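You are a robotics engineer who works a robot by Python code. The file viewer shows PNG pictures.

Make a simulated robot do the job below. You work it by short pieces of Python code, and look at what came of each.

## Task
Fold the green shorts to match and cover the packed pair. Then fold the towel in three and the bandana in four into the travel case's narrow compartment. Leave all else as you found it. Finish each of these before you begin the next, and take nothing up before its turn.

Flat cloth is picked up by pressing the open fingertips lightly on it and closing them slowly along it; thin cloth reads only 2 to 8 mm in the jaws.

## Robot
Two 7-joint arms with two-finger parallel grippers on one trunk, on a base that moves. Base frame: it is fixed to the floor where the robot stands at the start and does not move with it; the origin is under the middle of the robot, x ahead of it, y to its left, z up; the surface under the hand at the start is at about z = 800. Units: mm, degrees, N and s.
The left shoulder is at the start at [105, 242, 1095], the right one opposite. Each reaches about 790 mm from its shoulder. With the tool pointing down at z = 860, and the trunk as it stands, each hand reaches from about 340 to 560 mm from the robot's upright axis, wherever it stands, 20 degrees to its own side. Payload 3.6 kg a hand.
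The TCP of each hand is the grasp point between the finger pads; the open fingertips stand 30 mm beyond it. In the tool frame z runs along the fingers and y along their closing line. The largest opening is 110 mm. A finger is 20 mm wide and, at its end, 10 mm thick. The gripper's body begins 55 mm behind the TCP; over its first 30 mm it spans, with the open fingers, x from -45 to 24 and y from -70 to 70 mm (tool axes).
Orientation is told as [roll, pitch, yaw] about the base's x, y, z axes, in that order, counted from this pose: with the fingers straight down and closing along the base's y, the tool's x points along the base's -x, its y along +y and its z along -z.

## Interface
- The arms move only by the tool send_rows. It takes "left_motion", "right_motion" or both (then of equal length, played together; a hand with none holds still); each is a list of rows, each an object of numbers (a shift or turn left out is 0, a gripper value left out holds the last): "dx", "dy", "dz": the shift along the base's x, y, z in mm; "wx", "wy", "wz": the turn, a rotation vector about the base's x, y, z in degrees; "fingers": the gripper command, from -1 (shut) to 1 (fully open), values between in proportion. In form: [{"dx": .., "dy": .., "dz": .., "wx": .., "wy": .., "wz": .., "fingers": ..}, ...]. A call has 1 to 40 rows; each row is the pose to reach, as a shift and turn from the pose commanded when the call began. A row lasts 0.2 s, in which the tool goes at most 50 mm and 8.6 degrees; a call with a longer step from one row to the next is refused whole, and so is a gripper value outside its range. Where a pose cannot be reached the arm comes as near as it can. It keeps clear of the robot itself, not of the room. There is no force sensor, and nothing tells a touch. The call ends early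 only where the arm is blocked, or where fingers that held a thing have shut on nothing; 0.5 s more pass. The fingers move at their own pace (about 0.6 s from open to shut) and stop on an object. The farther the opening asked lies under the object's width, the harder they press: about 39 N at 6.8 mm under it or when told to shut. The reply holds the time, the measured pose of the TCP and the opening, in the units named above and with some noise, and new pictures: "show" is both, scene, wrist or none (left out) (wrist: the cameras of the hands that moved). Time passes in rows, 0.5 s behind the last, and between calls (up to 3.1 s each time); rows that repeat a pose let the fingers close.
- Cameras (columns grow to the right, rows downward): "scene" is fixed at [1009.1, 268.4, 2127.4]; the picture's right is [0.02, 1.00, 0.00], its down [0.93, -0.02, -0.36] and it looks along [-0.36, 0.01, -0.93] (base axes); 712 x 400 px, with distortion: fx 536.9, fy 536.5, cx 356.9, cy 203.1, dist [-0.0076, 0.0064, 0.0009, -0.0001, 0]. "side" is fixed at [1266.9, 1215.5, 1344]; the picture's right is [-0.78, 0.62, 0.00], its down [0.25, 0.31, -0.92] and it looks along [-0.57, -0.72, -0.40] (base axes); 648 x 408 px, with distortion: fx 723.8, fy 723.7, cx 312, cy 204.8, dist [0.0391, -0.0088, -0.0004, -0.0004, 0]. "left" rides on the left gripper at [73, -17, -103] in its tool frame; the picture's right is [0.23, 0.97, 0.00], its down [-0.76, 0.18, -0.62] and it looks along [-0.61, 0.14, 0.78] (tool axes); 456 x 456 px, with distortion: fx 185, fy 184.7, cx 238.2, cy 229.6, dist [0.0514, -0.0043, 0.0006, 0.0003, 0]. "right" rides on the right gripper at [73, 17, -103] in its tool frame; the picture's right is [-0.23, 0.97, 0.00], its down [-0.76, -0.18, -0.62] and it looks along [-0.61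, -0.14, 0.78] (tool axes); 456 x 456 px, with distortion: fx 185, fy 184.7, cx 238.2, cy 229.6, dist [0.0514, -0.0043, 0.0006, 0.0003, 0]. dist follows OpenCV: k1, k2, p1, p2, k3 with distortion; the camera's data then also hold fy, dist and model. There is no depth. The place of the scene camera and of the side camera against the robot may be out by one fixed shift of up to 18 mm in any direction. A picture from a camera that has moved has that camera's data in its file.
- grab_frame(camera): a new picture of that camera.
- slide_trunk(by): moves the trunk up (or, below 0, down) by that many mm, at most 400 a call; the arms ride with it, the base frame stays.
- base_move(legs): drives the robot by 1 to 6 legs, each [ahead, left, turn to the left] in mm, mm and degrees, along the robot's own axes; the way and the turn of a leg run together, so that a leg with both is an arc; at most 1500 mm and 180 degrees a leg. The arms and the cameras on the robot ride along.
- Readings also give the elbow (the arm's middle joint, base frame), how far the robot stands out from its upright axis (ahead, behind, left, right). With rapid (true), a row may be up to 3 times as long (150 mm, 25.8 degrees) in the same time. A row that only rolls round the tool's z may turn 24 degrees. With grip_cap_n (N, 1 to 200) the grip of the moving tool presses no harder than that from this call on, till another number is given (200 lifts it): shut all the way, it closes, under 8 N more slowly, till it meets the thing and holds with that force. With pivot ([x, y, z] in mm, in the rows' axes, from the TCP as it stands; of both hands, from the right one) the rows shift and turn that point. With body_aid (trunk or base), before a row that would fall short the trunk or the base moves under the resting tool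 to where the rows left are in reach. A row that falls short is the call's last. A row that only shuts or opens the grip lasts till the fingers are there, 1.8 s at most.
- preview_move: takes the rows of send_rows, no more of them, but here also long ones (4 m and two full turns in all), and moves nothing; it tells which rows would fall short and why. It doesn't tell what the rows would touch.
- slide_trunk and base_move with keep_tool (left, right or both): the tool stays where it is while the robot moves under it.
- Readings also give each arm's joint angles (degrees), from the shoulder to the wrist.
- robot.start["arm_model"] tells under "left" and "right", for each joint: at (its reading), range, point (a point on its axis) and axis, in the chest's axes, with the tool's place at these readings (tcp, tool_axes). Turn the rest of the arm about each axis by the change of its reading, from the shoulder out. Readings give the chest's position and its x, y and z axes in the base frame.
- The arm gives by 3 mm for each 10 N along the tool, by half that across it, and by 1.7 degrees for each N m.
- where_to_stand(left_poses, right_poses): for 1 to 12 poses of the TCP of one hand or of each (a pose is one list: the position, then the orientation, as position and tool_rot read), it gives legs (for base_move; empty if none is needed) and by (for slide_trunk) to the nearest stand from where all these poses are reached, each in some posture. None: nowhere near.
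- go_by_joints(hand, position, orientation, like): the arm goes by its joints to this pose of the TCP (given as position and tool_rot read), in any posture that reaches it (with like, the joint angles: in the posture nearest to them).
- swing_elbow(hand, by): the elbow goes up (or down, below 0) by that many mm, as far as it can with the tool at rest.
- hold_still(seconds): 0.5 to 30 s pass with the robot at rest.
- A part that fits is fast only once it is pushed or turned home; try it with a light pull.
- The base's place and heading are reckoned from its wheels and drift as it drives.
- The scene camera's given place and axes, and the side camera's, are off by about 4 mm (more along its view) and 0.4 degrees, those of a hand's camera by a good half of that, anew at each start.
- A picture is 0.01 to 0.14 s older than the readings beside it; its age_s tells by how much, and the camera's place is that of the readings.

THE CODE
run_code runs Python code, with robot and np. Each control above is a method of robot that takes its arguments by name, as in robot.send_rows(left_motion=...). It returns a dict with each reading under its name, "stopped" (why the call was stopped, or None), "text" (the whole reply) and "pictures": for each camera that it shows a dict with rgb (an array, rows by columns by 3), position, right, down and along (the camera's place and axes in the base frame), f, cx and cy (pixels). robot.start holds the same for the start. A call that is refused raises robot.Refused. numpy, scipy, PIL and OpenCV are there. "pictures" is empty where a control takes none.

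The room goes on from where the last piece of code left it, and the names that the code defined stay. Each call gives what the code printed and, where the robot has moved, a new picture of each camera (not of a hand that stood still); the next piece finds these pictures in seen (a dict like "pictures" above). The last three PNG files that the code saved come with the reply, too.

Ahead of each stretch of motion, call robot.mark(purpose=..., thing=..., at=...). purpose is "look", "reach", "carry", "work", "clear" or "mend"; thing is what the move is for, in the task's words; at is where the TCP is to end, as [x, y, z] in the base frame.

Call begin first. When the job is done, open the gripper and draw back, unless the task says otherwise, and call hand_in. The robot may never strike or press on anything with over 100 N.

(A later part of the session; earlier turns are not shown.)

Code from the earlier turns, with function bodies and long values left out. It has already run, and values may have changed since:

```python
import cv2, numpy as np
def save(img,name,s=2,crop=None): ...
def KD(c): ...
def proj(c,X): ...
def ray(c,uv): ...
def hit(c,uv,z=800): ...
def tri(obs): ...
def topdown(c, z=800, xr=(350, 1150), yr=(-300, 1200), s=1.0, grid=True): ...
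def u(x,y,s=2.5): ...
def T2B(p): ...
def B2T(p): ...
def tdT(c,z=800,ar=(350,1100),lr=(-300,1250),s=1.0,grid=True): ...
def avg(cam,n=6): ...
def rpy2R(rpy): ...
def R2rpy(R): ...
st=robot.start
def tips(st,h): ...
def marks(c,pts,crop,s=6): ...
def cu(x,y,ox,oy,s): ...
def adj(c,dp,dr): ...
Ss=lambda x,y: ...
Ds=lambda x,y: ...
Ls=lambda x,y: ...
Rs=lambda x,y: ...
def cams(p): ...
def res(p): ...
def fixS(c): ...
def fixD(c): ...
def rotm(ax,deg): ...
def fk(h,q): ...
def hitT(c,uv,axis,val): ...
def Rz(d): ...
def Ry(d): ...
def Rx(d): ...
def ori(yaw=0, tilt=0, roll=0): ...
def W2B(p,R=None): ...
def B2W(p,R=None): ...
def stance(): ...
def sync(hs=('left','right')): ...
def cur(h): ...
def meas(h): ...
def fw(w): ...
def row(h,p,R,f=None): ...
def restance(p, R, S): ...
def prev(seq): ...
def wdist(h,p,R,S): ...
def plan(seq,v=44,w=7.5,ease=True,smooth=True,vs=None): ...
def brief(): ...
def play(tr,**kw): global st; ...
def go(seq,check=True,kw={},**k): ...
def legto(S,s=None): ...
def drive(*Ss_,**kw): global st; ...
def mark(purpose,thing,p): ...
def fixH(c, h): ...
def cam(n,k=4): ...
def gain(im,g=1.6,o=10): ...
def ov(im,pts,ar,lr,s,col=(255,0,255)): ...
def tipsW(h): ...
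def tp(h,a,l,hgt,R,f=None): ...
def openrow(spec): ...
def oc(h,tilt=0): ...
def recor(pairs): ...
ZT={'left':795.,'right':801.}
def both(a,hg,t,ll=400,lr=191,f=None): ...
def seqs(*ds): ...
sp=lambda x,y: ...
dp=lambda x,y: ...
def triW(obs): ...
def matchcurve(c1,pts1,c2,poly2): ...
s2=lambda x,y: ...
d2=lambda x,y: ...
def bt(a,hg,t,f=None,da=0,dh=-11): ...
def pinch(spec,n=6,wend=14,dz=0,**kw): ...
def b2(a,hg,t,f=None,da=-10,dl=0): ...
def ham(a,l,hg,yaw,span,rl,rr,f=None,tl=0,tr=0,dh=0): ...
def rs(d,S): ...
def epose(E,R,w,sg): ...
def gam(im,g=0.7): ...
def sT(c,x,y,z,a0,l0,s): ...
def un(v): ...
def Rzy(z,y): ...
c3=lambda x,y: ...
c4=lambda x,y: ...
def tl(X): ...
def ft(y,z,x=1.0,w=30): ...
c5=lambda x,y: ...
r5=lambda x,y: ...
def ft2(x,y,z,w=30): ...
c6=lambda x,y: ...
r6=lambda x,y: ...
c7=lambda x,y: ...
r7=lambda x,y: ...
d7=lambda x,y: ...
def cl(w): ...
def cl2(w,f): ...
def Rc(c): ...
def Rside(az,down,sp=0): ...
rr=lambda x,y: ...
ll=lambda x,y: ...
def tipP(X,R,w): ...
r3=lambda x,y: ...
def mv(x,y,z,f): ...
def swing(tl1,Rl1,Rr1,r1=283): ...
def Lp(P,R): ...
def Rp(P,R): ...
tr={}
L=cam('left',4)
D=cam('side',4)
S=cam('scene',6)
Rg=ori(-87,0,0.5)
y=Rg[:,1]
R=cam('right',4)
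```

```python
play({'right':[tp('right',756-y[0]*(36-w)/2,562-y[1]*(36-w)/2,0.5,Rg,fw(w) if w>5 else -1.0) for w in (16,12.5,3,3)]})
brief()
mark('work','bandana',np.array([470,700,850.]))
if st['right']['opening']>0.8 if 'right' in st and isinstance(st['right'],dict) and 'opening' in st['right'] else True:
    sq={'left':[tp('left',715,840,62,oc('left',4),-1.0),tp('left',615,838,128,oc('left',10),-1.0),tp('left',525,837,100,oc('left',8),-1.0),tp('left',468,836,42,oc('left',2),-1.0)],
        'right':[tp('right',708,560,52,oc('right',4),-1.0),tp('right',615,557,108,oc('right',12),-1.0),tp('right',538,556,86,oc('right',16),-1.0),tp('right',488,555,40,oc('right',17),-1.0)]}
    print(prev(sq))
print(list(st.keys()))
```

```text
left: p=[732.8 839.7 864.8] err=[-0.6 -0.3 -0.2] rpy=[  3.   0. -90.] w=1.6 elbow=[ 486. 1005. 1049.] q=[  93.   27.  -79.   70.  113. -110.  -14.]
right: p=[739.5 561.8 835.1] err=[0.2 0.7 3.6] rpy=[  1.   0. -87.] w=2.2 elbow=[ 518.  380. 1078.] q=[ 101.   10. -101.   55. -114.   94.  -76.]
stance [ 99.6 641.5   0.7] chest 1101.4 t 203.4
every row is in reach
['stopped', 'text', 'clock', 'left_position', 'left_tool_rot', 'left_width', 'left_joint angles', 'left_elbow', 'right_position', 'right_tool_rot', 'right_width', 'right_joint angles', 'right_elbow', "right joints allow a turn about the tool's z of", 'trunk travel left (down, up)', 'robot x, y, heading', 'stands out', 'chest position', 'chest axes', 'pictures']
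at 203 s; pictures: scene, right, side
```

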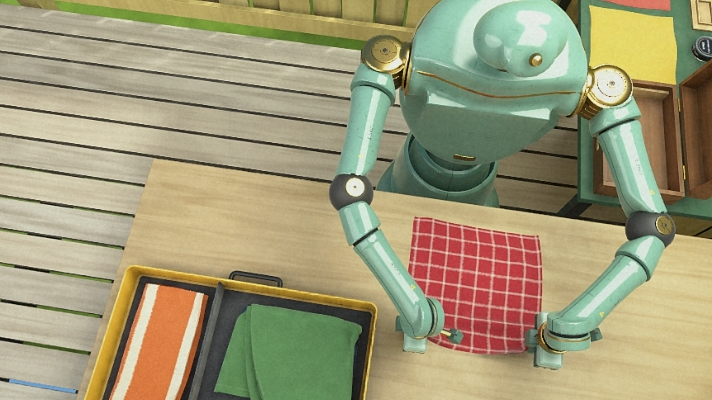

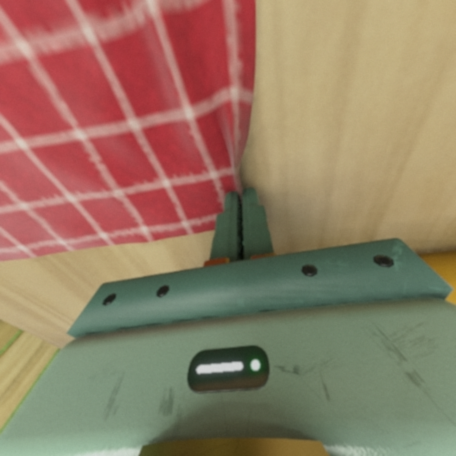

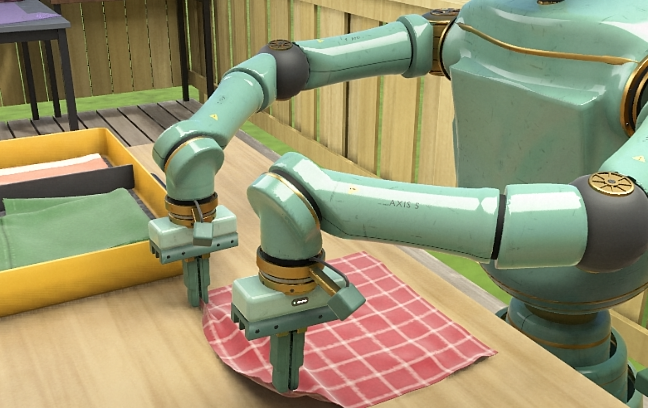

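```python
if go(sq,v=28):
    brief()
    L=cam('left',4);R=cam('right',4);D=cam('side',4);S=cam('scene',6)
    save(np.hstack([L['rgb'][:300],gam(R['rgb'][:300],.7)]),'a.png',2);save(gam(D['rgb']),'c.png',3,(140,130,560,408));save(gam(tdT(S,802,(400,750),(470,930),2.2)),'b.png',1)
```

```text
left: p=[466.6 835.4 866.9] err=[-0.3 -0.6 -0.1] rpy=[  2.  -0. -90.] w=1.6 elbow=[ 404. 1121. 1066.] q=[  95.   54.  -90.  139.  114. -108.   29.]
right: p=[479.  555.5 869.6] err=[-0.2  0.5 -0.1] rpy=[ 17.   0. -90.] w=2.2 elbow=[ 495.  281. 1108.] q=[ 107.   28. -104.  138. -145.  104.  -10.]
stance [ 99.6 641.5   0.7] chest 1101.1 t 207.3
at 207 s; pictures: scene, right, left, side, a.png, c.png, b.png
```

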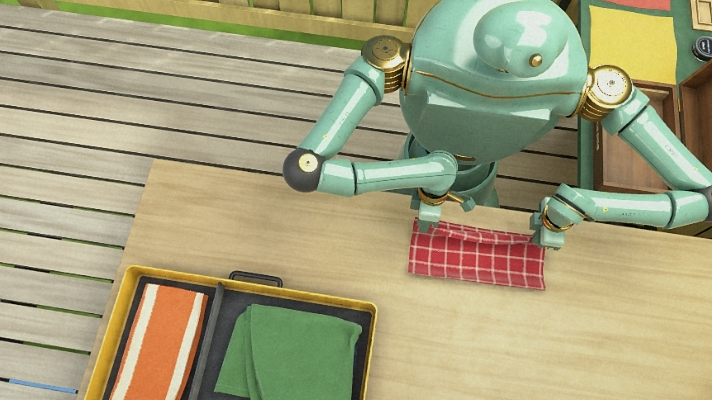

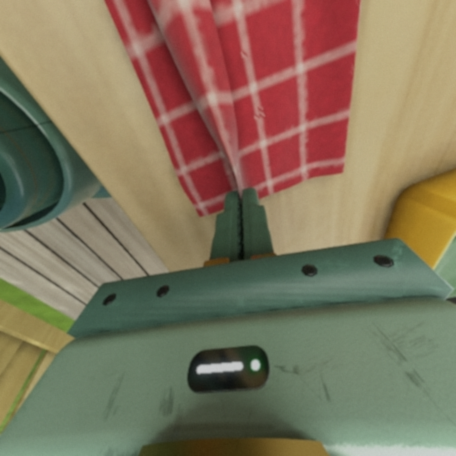

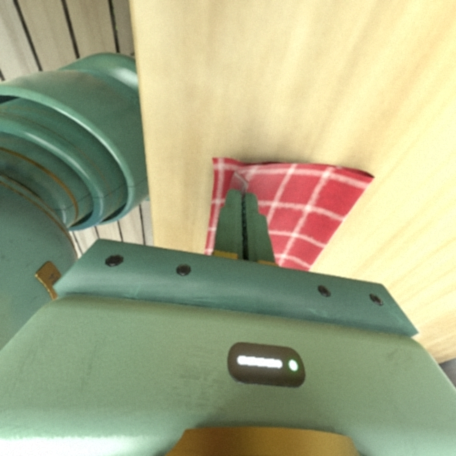

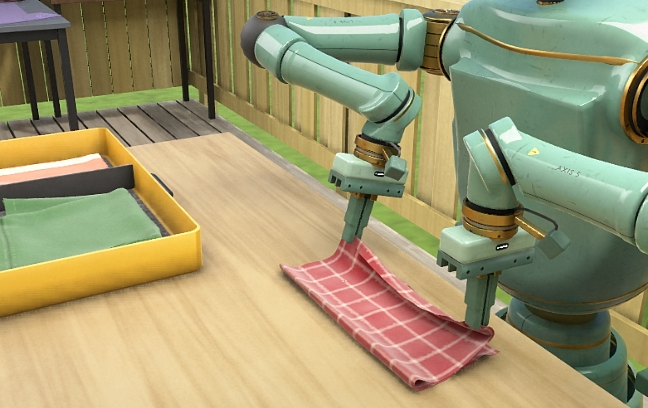

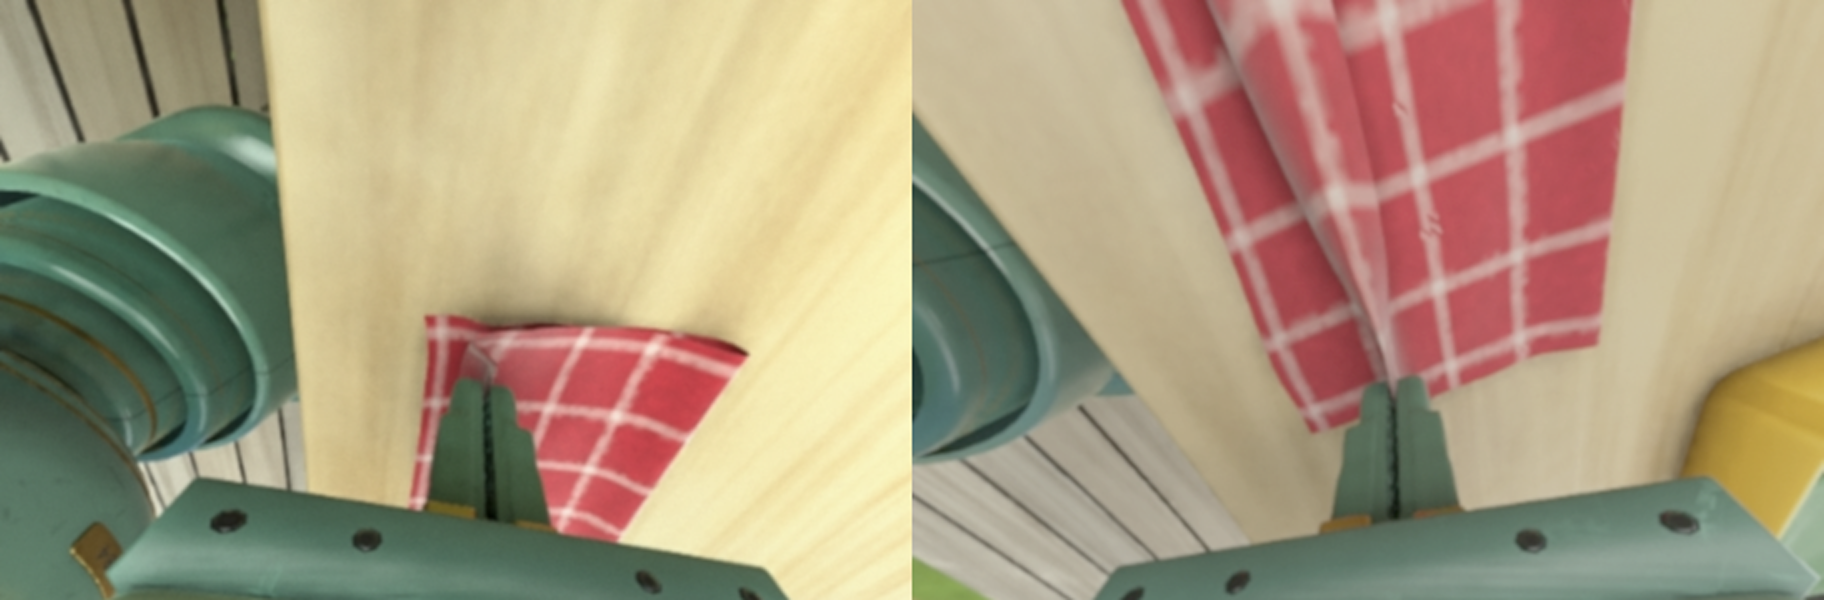

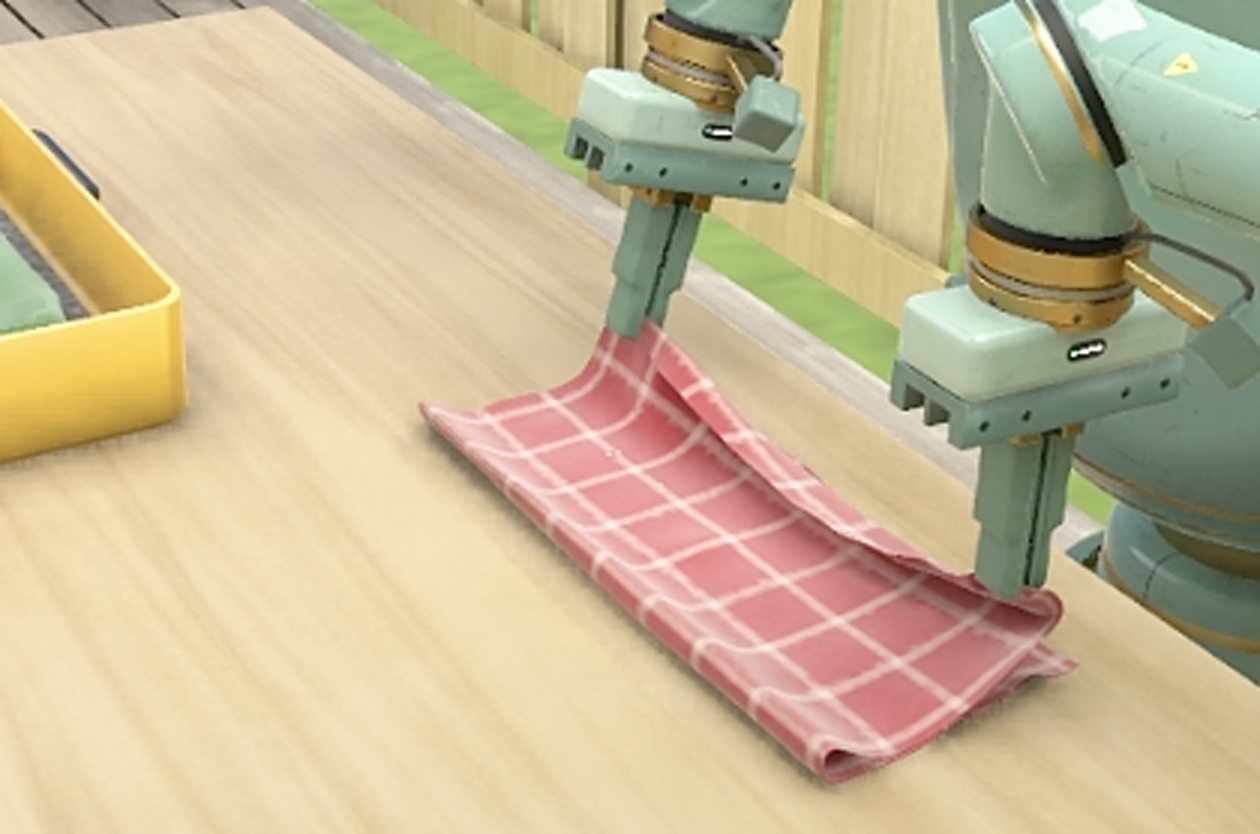

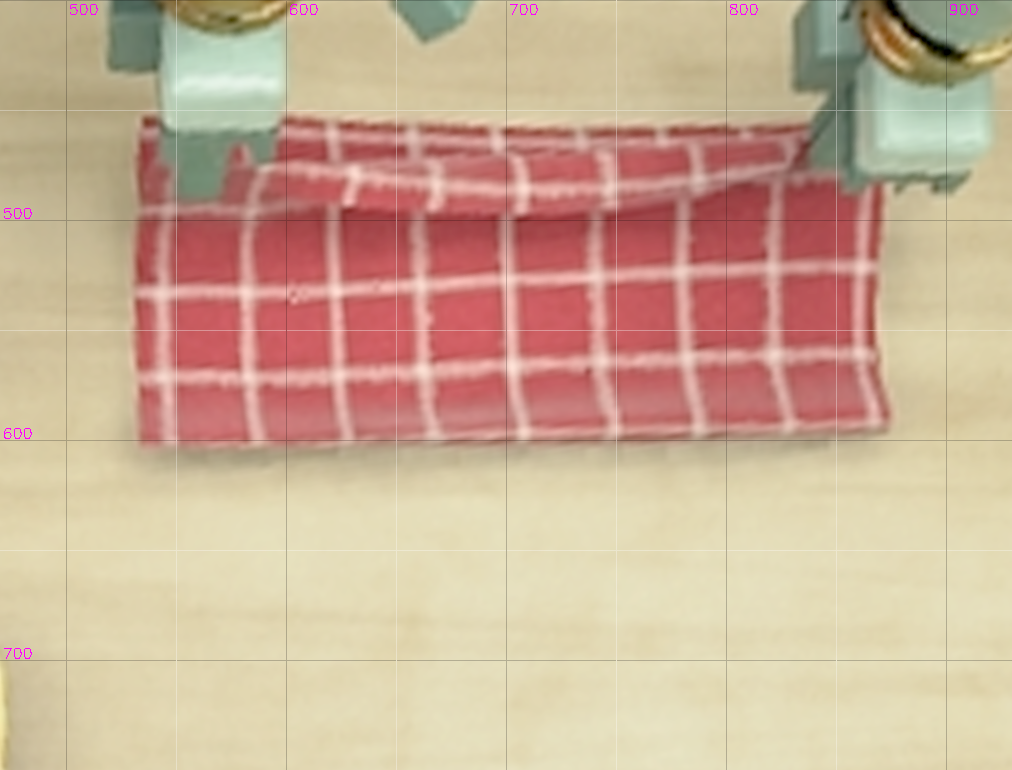

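```python
mark('mend','bandana',np.array([480,700,850.]))
sq={'left':[tp('left',530,838,112,oc('left',10),-1.0),tp('left',596,839,148,oc('left',16),-1.0),tp('left',556,839,104,oc('left',14),-1.0),tp('left',516,839,60,oc('left',10),-1.0)],
    'right':[tp('right',540,555,92,oc('right',20),-1.0),tp('right',596,554,124,oc('right',26),-1.0),tp('right',562,554,86,oc('right',26),-1.0),tp('right',530,554,50,oc('right',24),-1.0)]}
if go(sq,v=26):
    brief()
    L=cam('left',4);R=cam('right',4);D=cam('side',4);S=cam('scene',6)
    save(np.hstack([L['rgb'][:300],gam(R['rgb'][:300],.7)]),'a.png',2);save(gam(D['rgb']),'c.png',3,(140,130,560,408));save(gam(tdT(S,802,(400,750),(470,930),2.2)),'b.png',1)
```

```text
left: p=[510.4 838.4 884.5] err=[-0.4 -0.6 -0. ] rpy=[ 10.  -0. -90.] w=1.6 elbow=[ 406. 1120. 1074.] q=[  97.   53.  -88.  136.  109. -108.   26.]
right: p=[517.3 554.3 878. ] err=[-0.5  0.3 -0.4] rpy=[ 24.   0. -90.] w=2.2 elbow=[ 493.  278. 1120.] q=[ 110.   29. -106.  135. -151.  102.  -11.]
stance [ 99.6 641.5   0.7] chest 1100.8 t 210.2
at 210 s; pictures: scene, right, left, side, a.png, c.png, b.png
```

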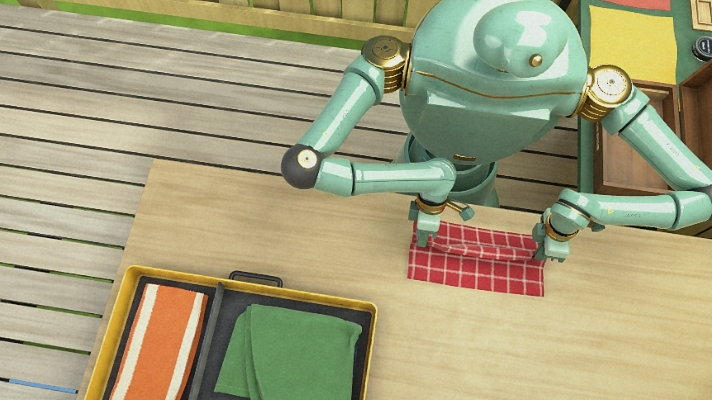

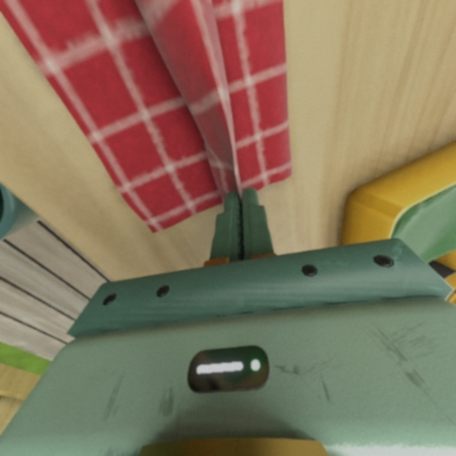

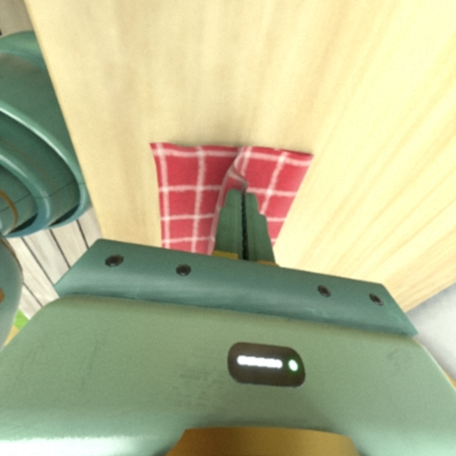

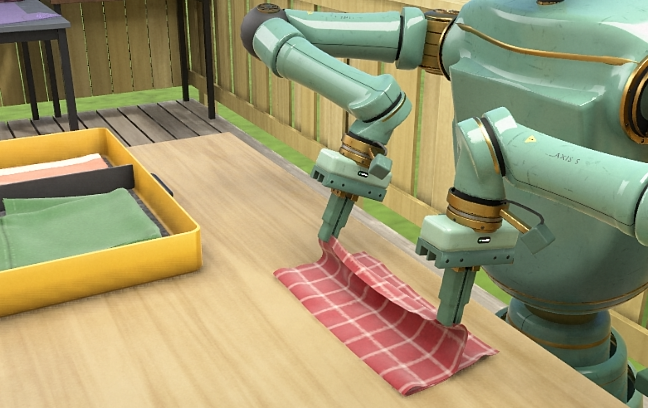

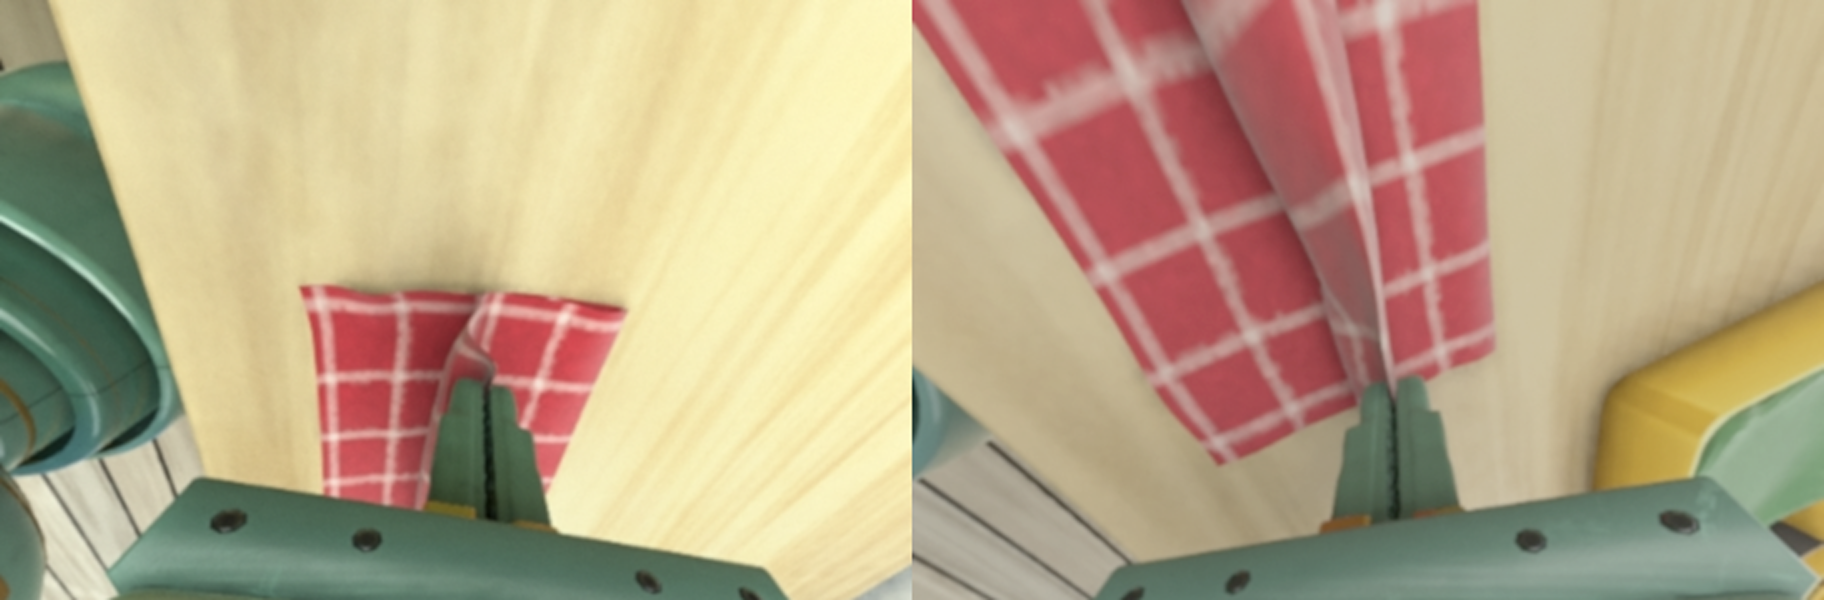

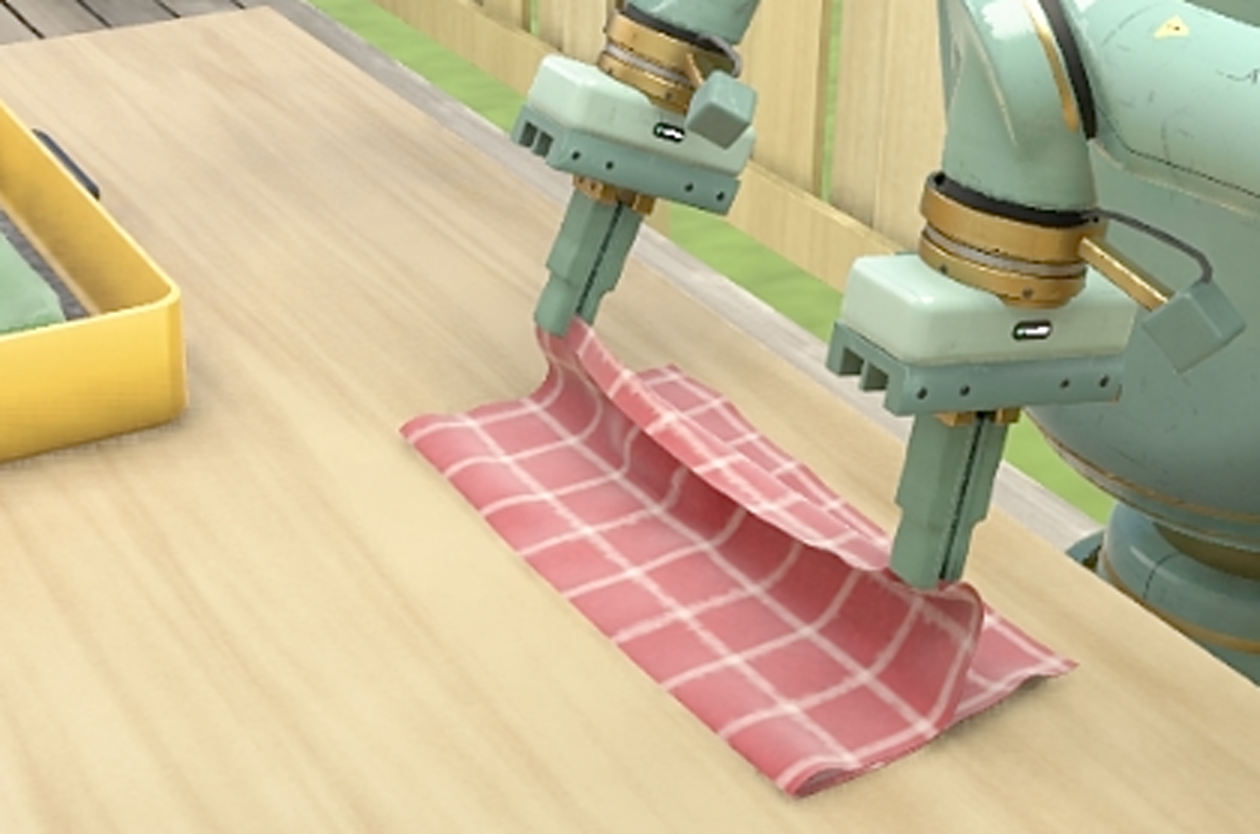

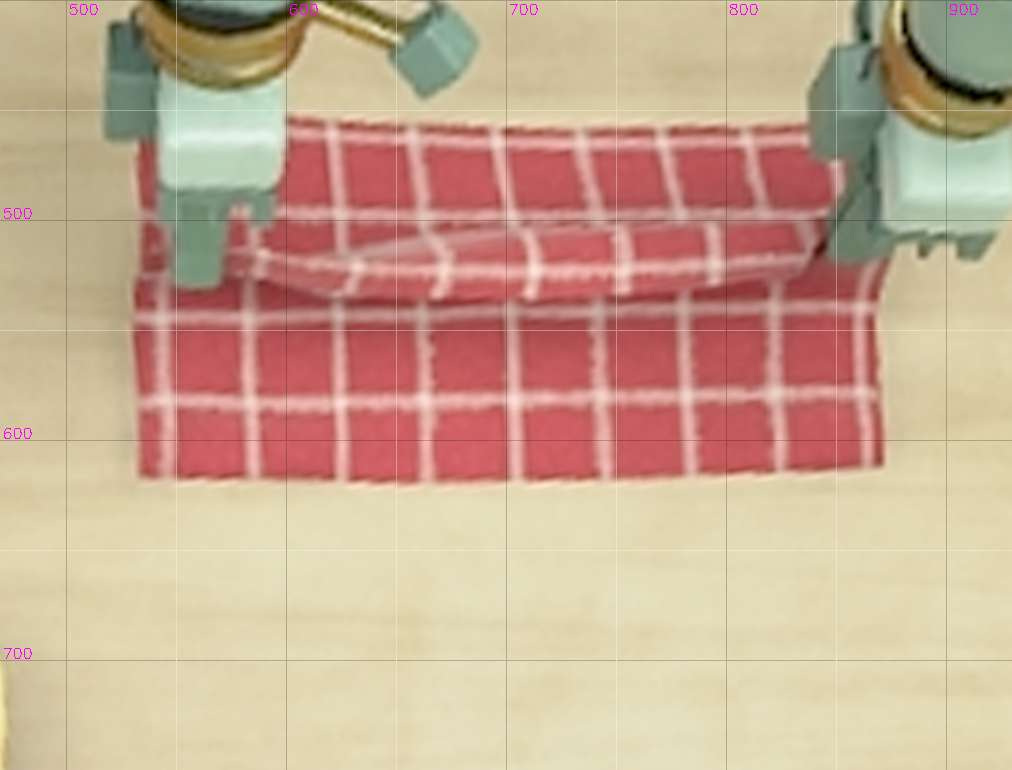

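```python
mark('work','bandana',np.array([460,700,835.]))
sq={'left':[tp('left',484,839.5,32,oc('left',4),-1.0),tp('left',453,840,9,oc('left',0),-1.0)],
    'right':[tp('right',499,553,27,oc('right',19),-1.0),tp('right',470,552,11,oc('right',15),-1.0)]}
if go(sq,v=18):
    brief()
    L=cam('left',4);R=cam('right',4);D=cam('side',4);S=cam('scene',6)
    save(np.hstack([L['rgb'][:300],gam(R['rgb'][:300],.7)]),'a.png',2);save(gam(D['rgb']),'c.png',3,(140,130,560,408));save(gam(tdT(S,802,(400,750),(470,930),2.2)),'b.png',1)
```

```text
left: p=[452.4 839.5 834.2] err=[-0.6 -0.5  0.2] rpy=[  0.  -0. -90.] w=1.6 elbow=[ 397. 1123. 1048.] q=[  90.   54.  -93.  139.  107. -105.   28.]
right: p=[462.  551.8 840.4] err=[-0.2 -0.2 -0.6] rpy=[ 15.   0. -90.] w=2.2 elbow=[ 495.  281. 1087.] q=[ 103.   28. -108.  139. -150.  102.   -7.]
stance [ 99.6 641.5   0.7] chest 1100.8 t 211.9
at 212 s; pictures: scene, right, left, side, a.png, c.png, b.png
```

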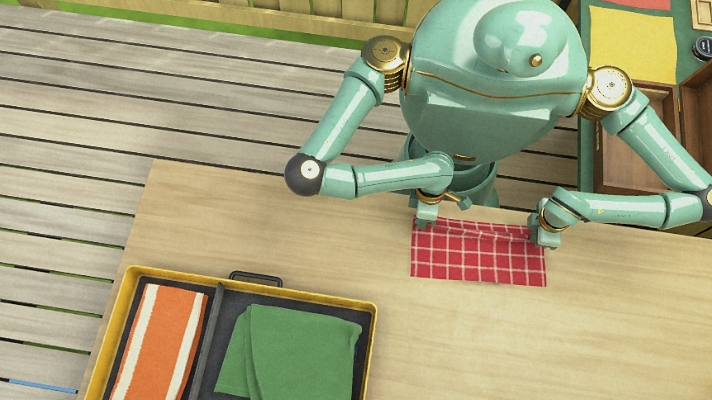

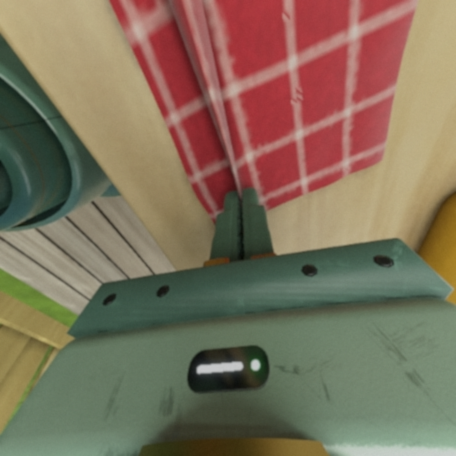

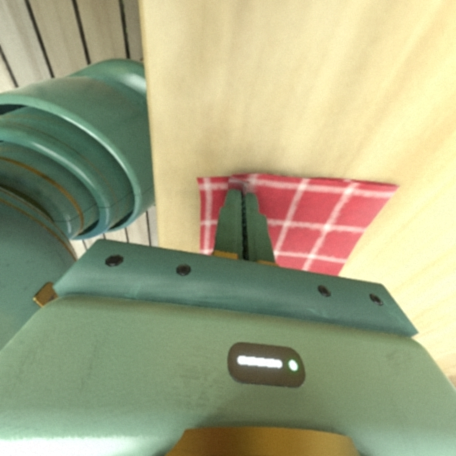

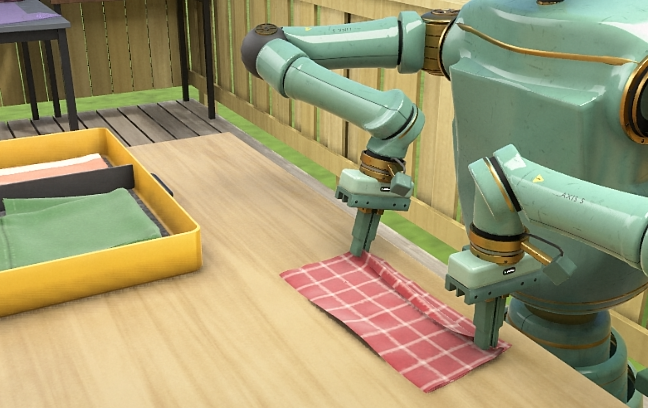

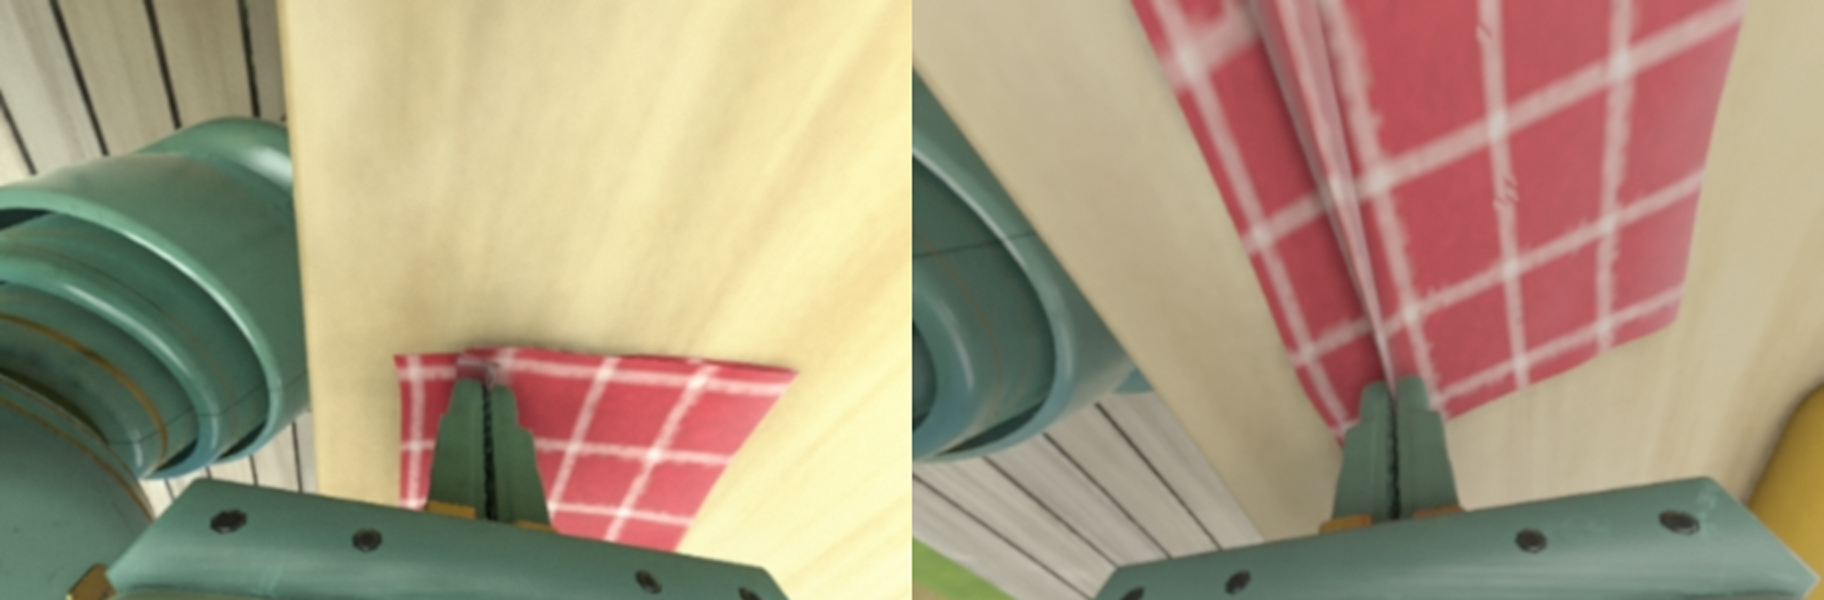

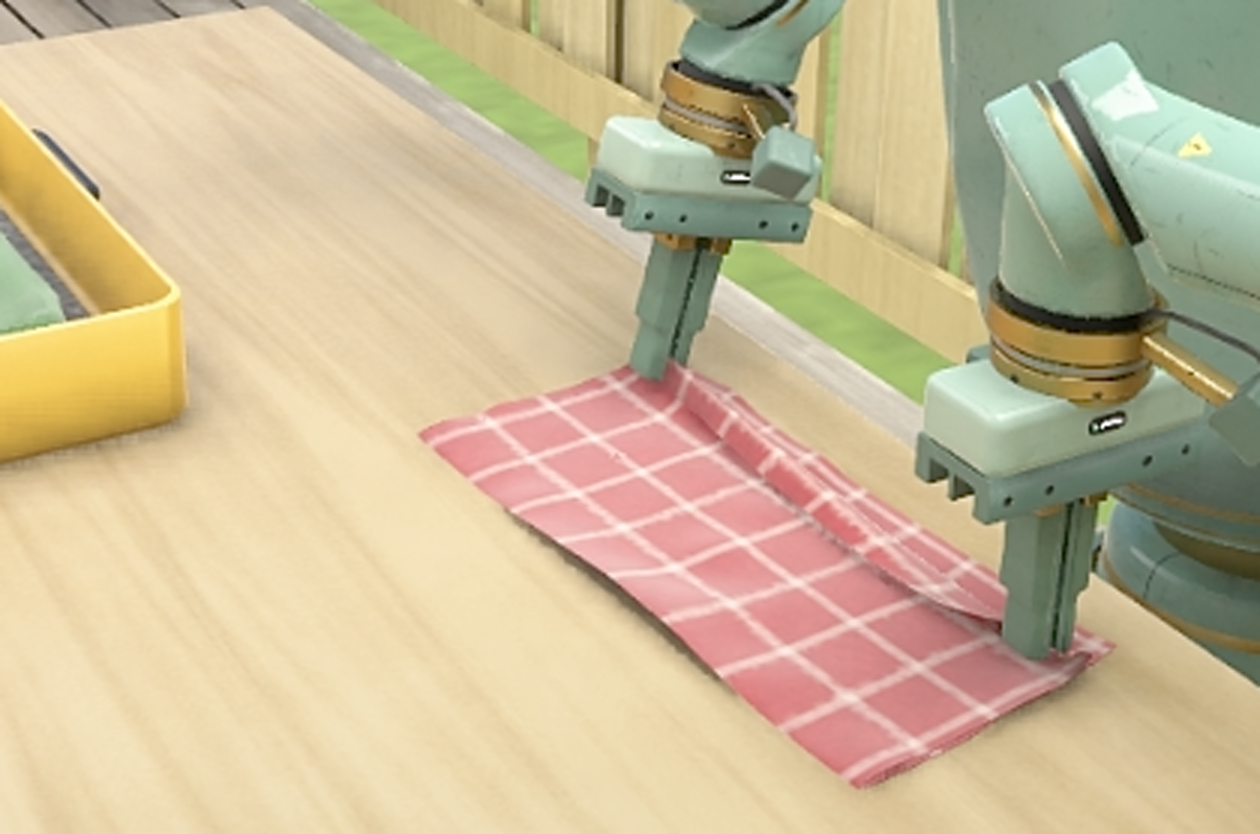

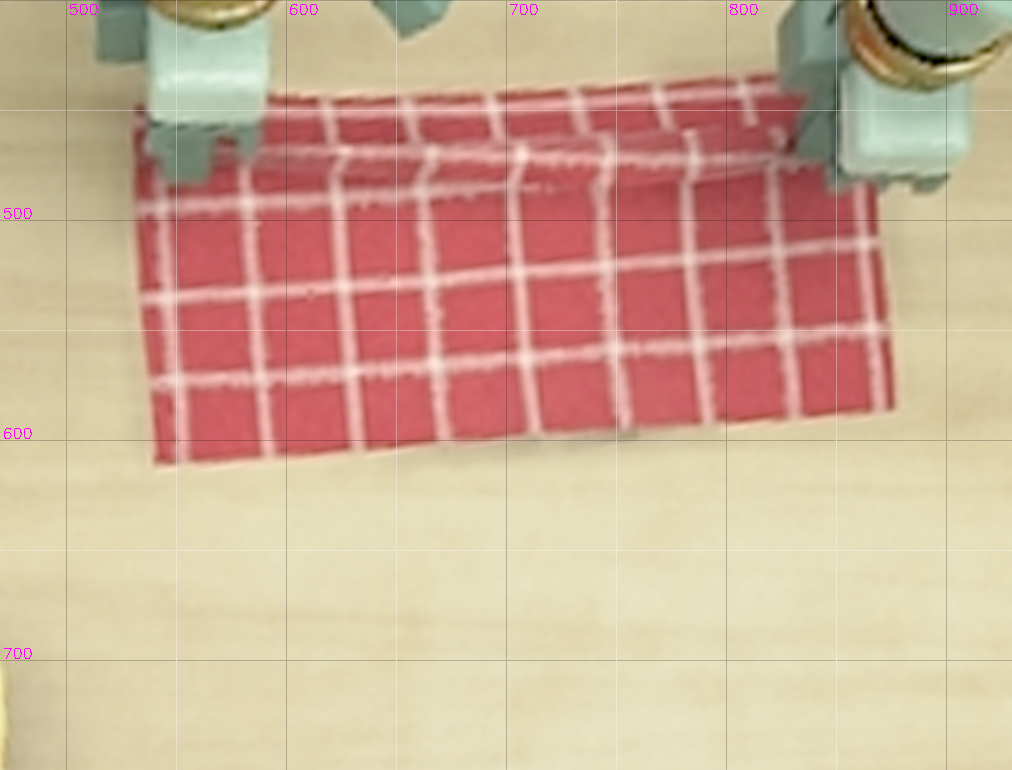

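```python
mark('clear','bandana',np.array([440,700,850.]))
def far(h,a,l,hg,roll,w,yaw=-90):
    # pose with the far finger's inner tip edge at (a,l,height)
    return epose([a,l,ZT[h]+hg],ori(yaw,0,roll),w,1)
sq={'left':[far('left',456,840,11,-7,34)],'right':[far('right',473,552,13,7,34)]}
print(prev(sq))
play(sq)
brief()
L=cam('left',4);R=cam('right',4);D=cam('side',4);S=cam('scene',6)
save(np.hstack([L['rgb'][100:280,140:340],gam(R['rgb'][60:280,140:340][40:],.7)]),'a.png',4);save(gam(D['rgb']),'c.png',5,(300,220,540,400));save(gam(tdT(S,802,(400,650),(470,930),2.6)),'b.png',1)
```

```text
every row is in reach
left: p=[442.1 839.7 837.8] err=[-0.7 -0.3 -0. ] rpy=[ -7.   0. -90.] w=33.6 elbow=[ 401. 1121. 1053.] q=[  92.   54.  -93.  136.  116. -106.   26.]
right: p=[452.2 552.7 841.4] err=[-0.2  0.7 -0.3] rpy=[  7.  -0. -90.] w=34.2 elbow=[ 493.  275. 1081.] q=[ 102.   30. -104.  136. -140.  100.  -12.]
stance [ 99.6 641.5   0.7] chest 1100.8 t 213.0
at 213 s; pictures: scene, right, left, side, a.png, c.png, b.png
```

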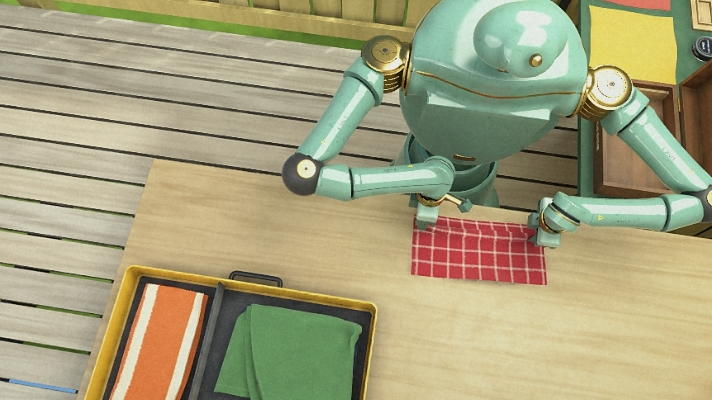

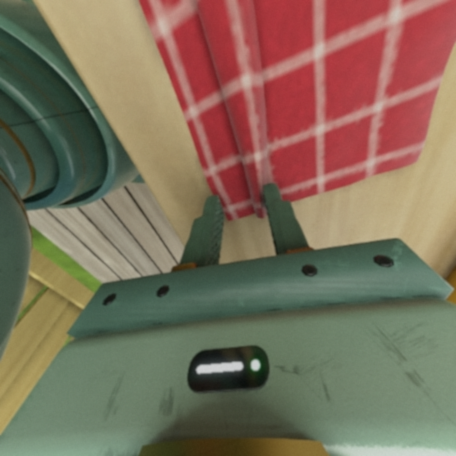

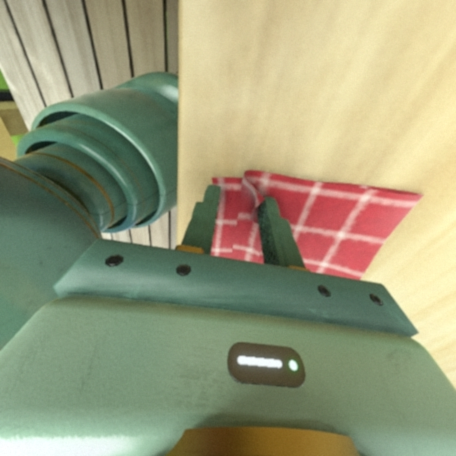

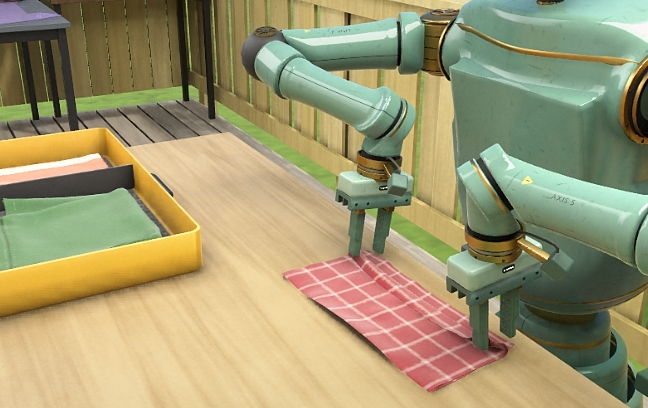

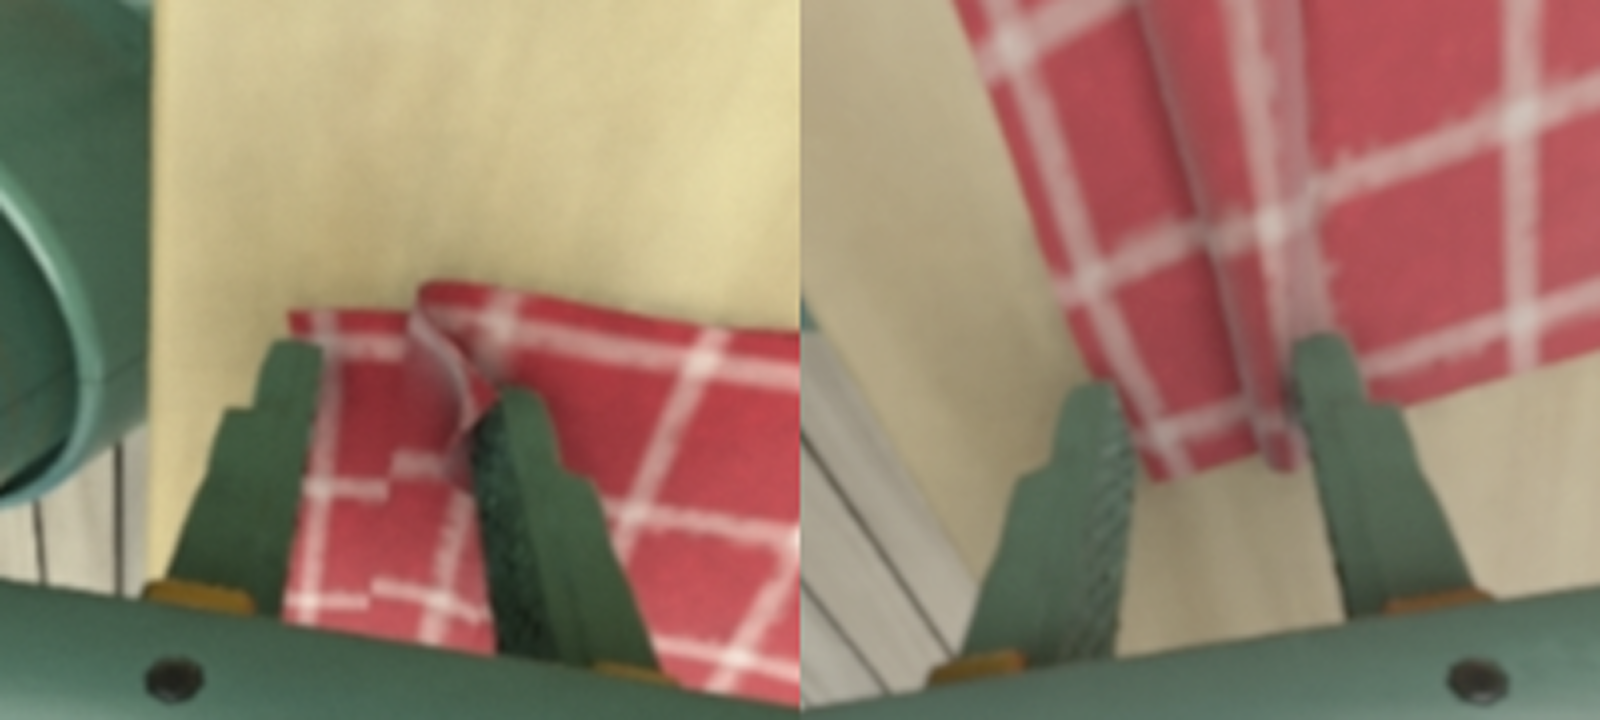

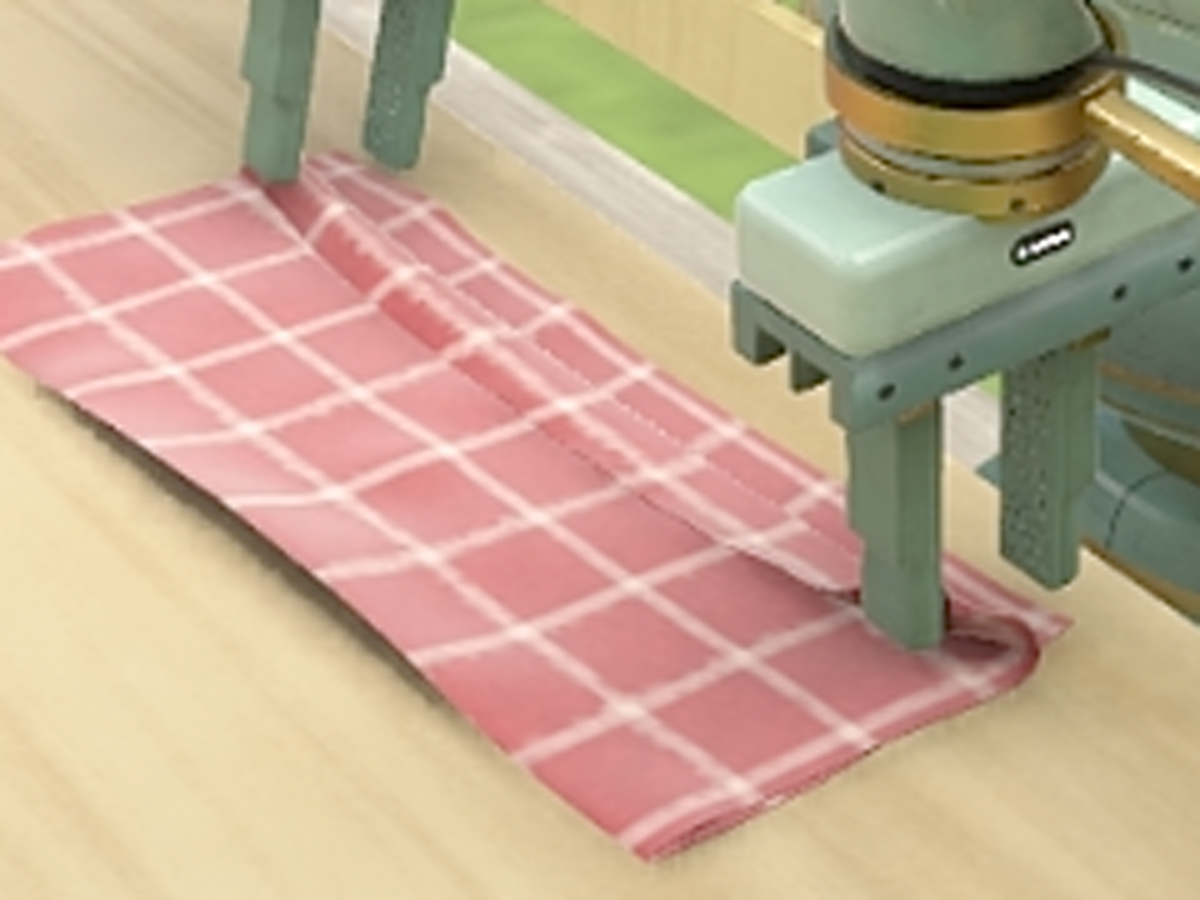

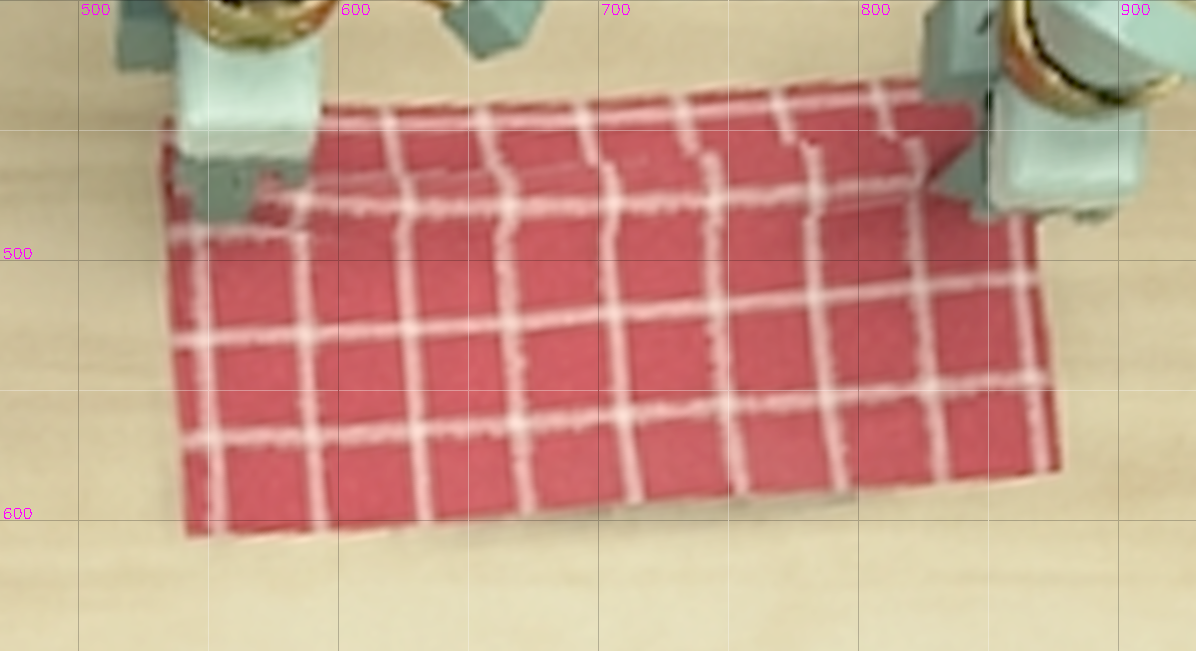

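```python
mark('mend','bandana',np.array([425,820,835.]))
Rpin=oc('right',0)
sq={'left':[far('left',457,839,7,-12,34),far('left',457,838,6.5,-12,34),far('left',456,838,6.5,-13,34)],
    'right':[tp('right',490,552,34,oc('right',3),fw(26)),tp('right',556,556,24,Rpin,fw(20)),tp('right',560,557,3,Rpin,fw(20))]}
go(sq,v=30,vs=[30,36,14])
brief()
go({'left':[far('left',440,834,6.5,-14,34),far('left',428,815,6.5,-14,34)]},v=14)
brief()
L=cam('left',4);D=cam('side',4);S=cam('scene',6)
save(L['rgb'][100:280,140:340],'a.png',5);save(gam(D['rgb']),'c.png',5,(300,220,540,400));save(gam(tdT(S,802,(400,650),(470,930),2.6)),'b.png',1)
```

```text
left: p=[446.1 837.7 834.7] err=[-0.1 -0.3  0.1] rpy=[-13.  -0. -90.] w=33.6 elbow=[ 408. 1114. 1051.] q=[  92.   52.  -94.  131.  122. -106.   22.]
right: p=[560.4 556.9 834.3] err=[ 0.4 -0.1  0.3] rpy=[  0.  -0. -90.] w=20.3 elbow=[ 494.  281. 1082.] q=[ 102.   28. -101.  110. -125.   95.  -36.]
stance [ 99.6 641.5   0.7] chest 1100.9 t 214.7
left: p=[417.8 814.6 835.1] err=[-0.9 -0.4  0.4] rpy=[-14.  -0. -90.] w=33.6 elbow=[ 423. 1100. 1048.] q=[  92.   48.  -95.  136.  122. -104.   29.]
right: p=[560.1 556.9 834.3] err=[ 0.1 -0.1  0.3] rpy=[  0.  -0. -90.] w=20.3 elbow=[ 494.  281. 1082.] q=[ 102.   28. -101.  110. -125.   95.  -36.]
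stance [ 99.6 641.5   0.7] chest 1100.8 t 215.9
at 216 s; pictures: scene, right, left, side, a.png, c.png, b.png
```

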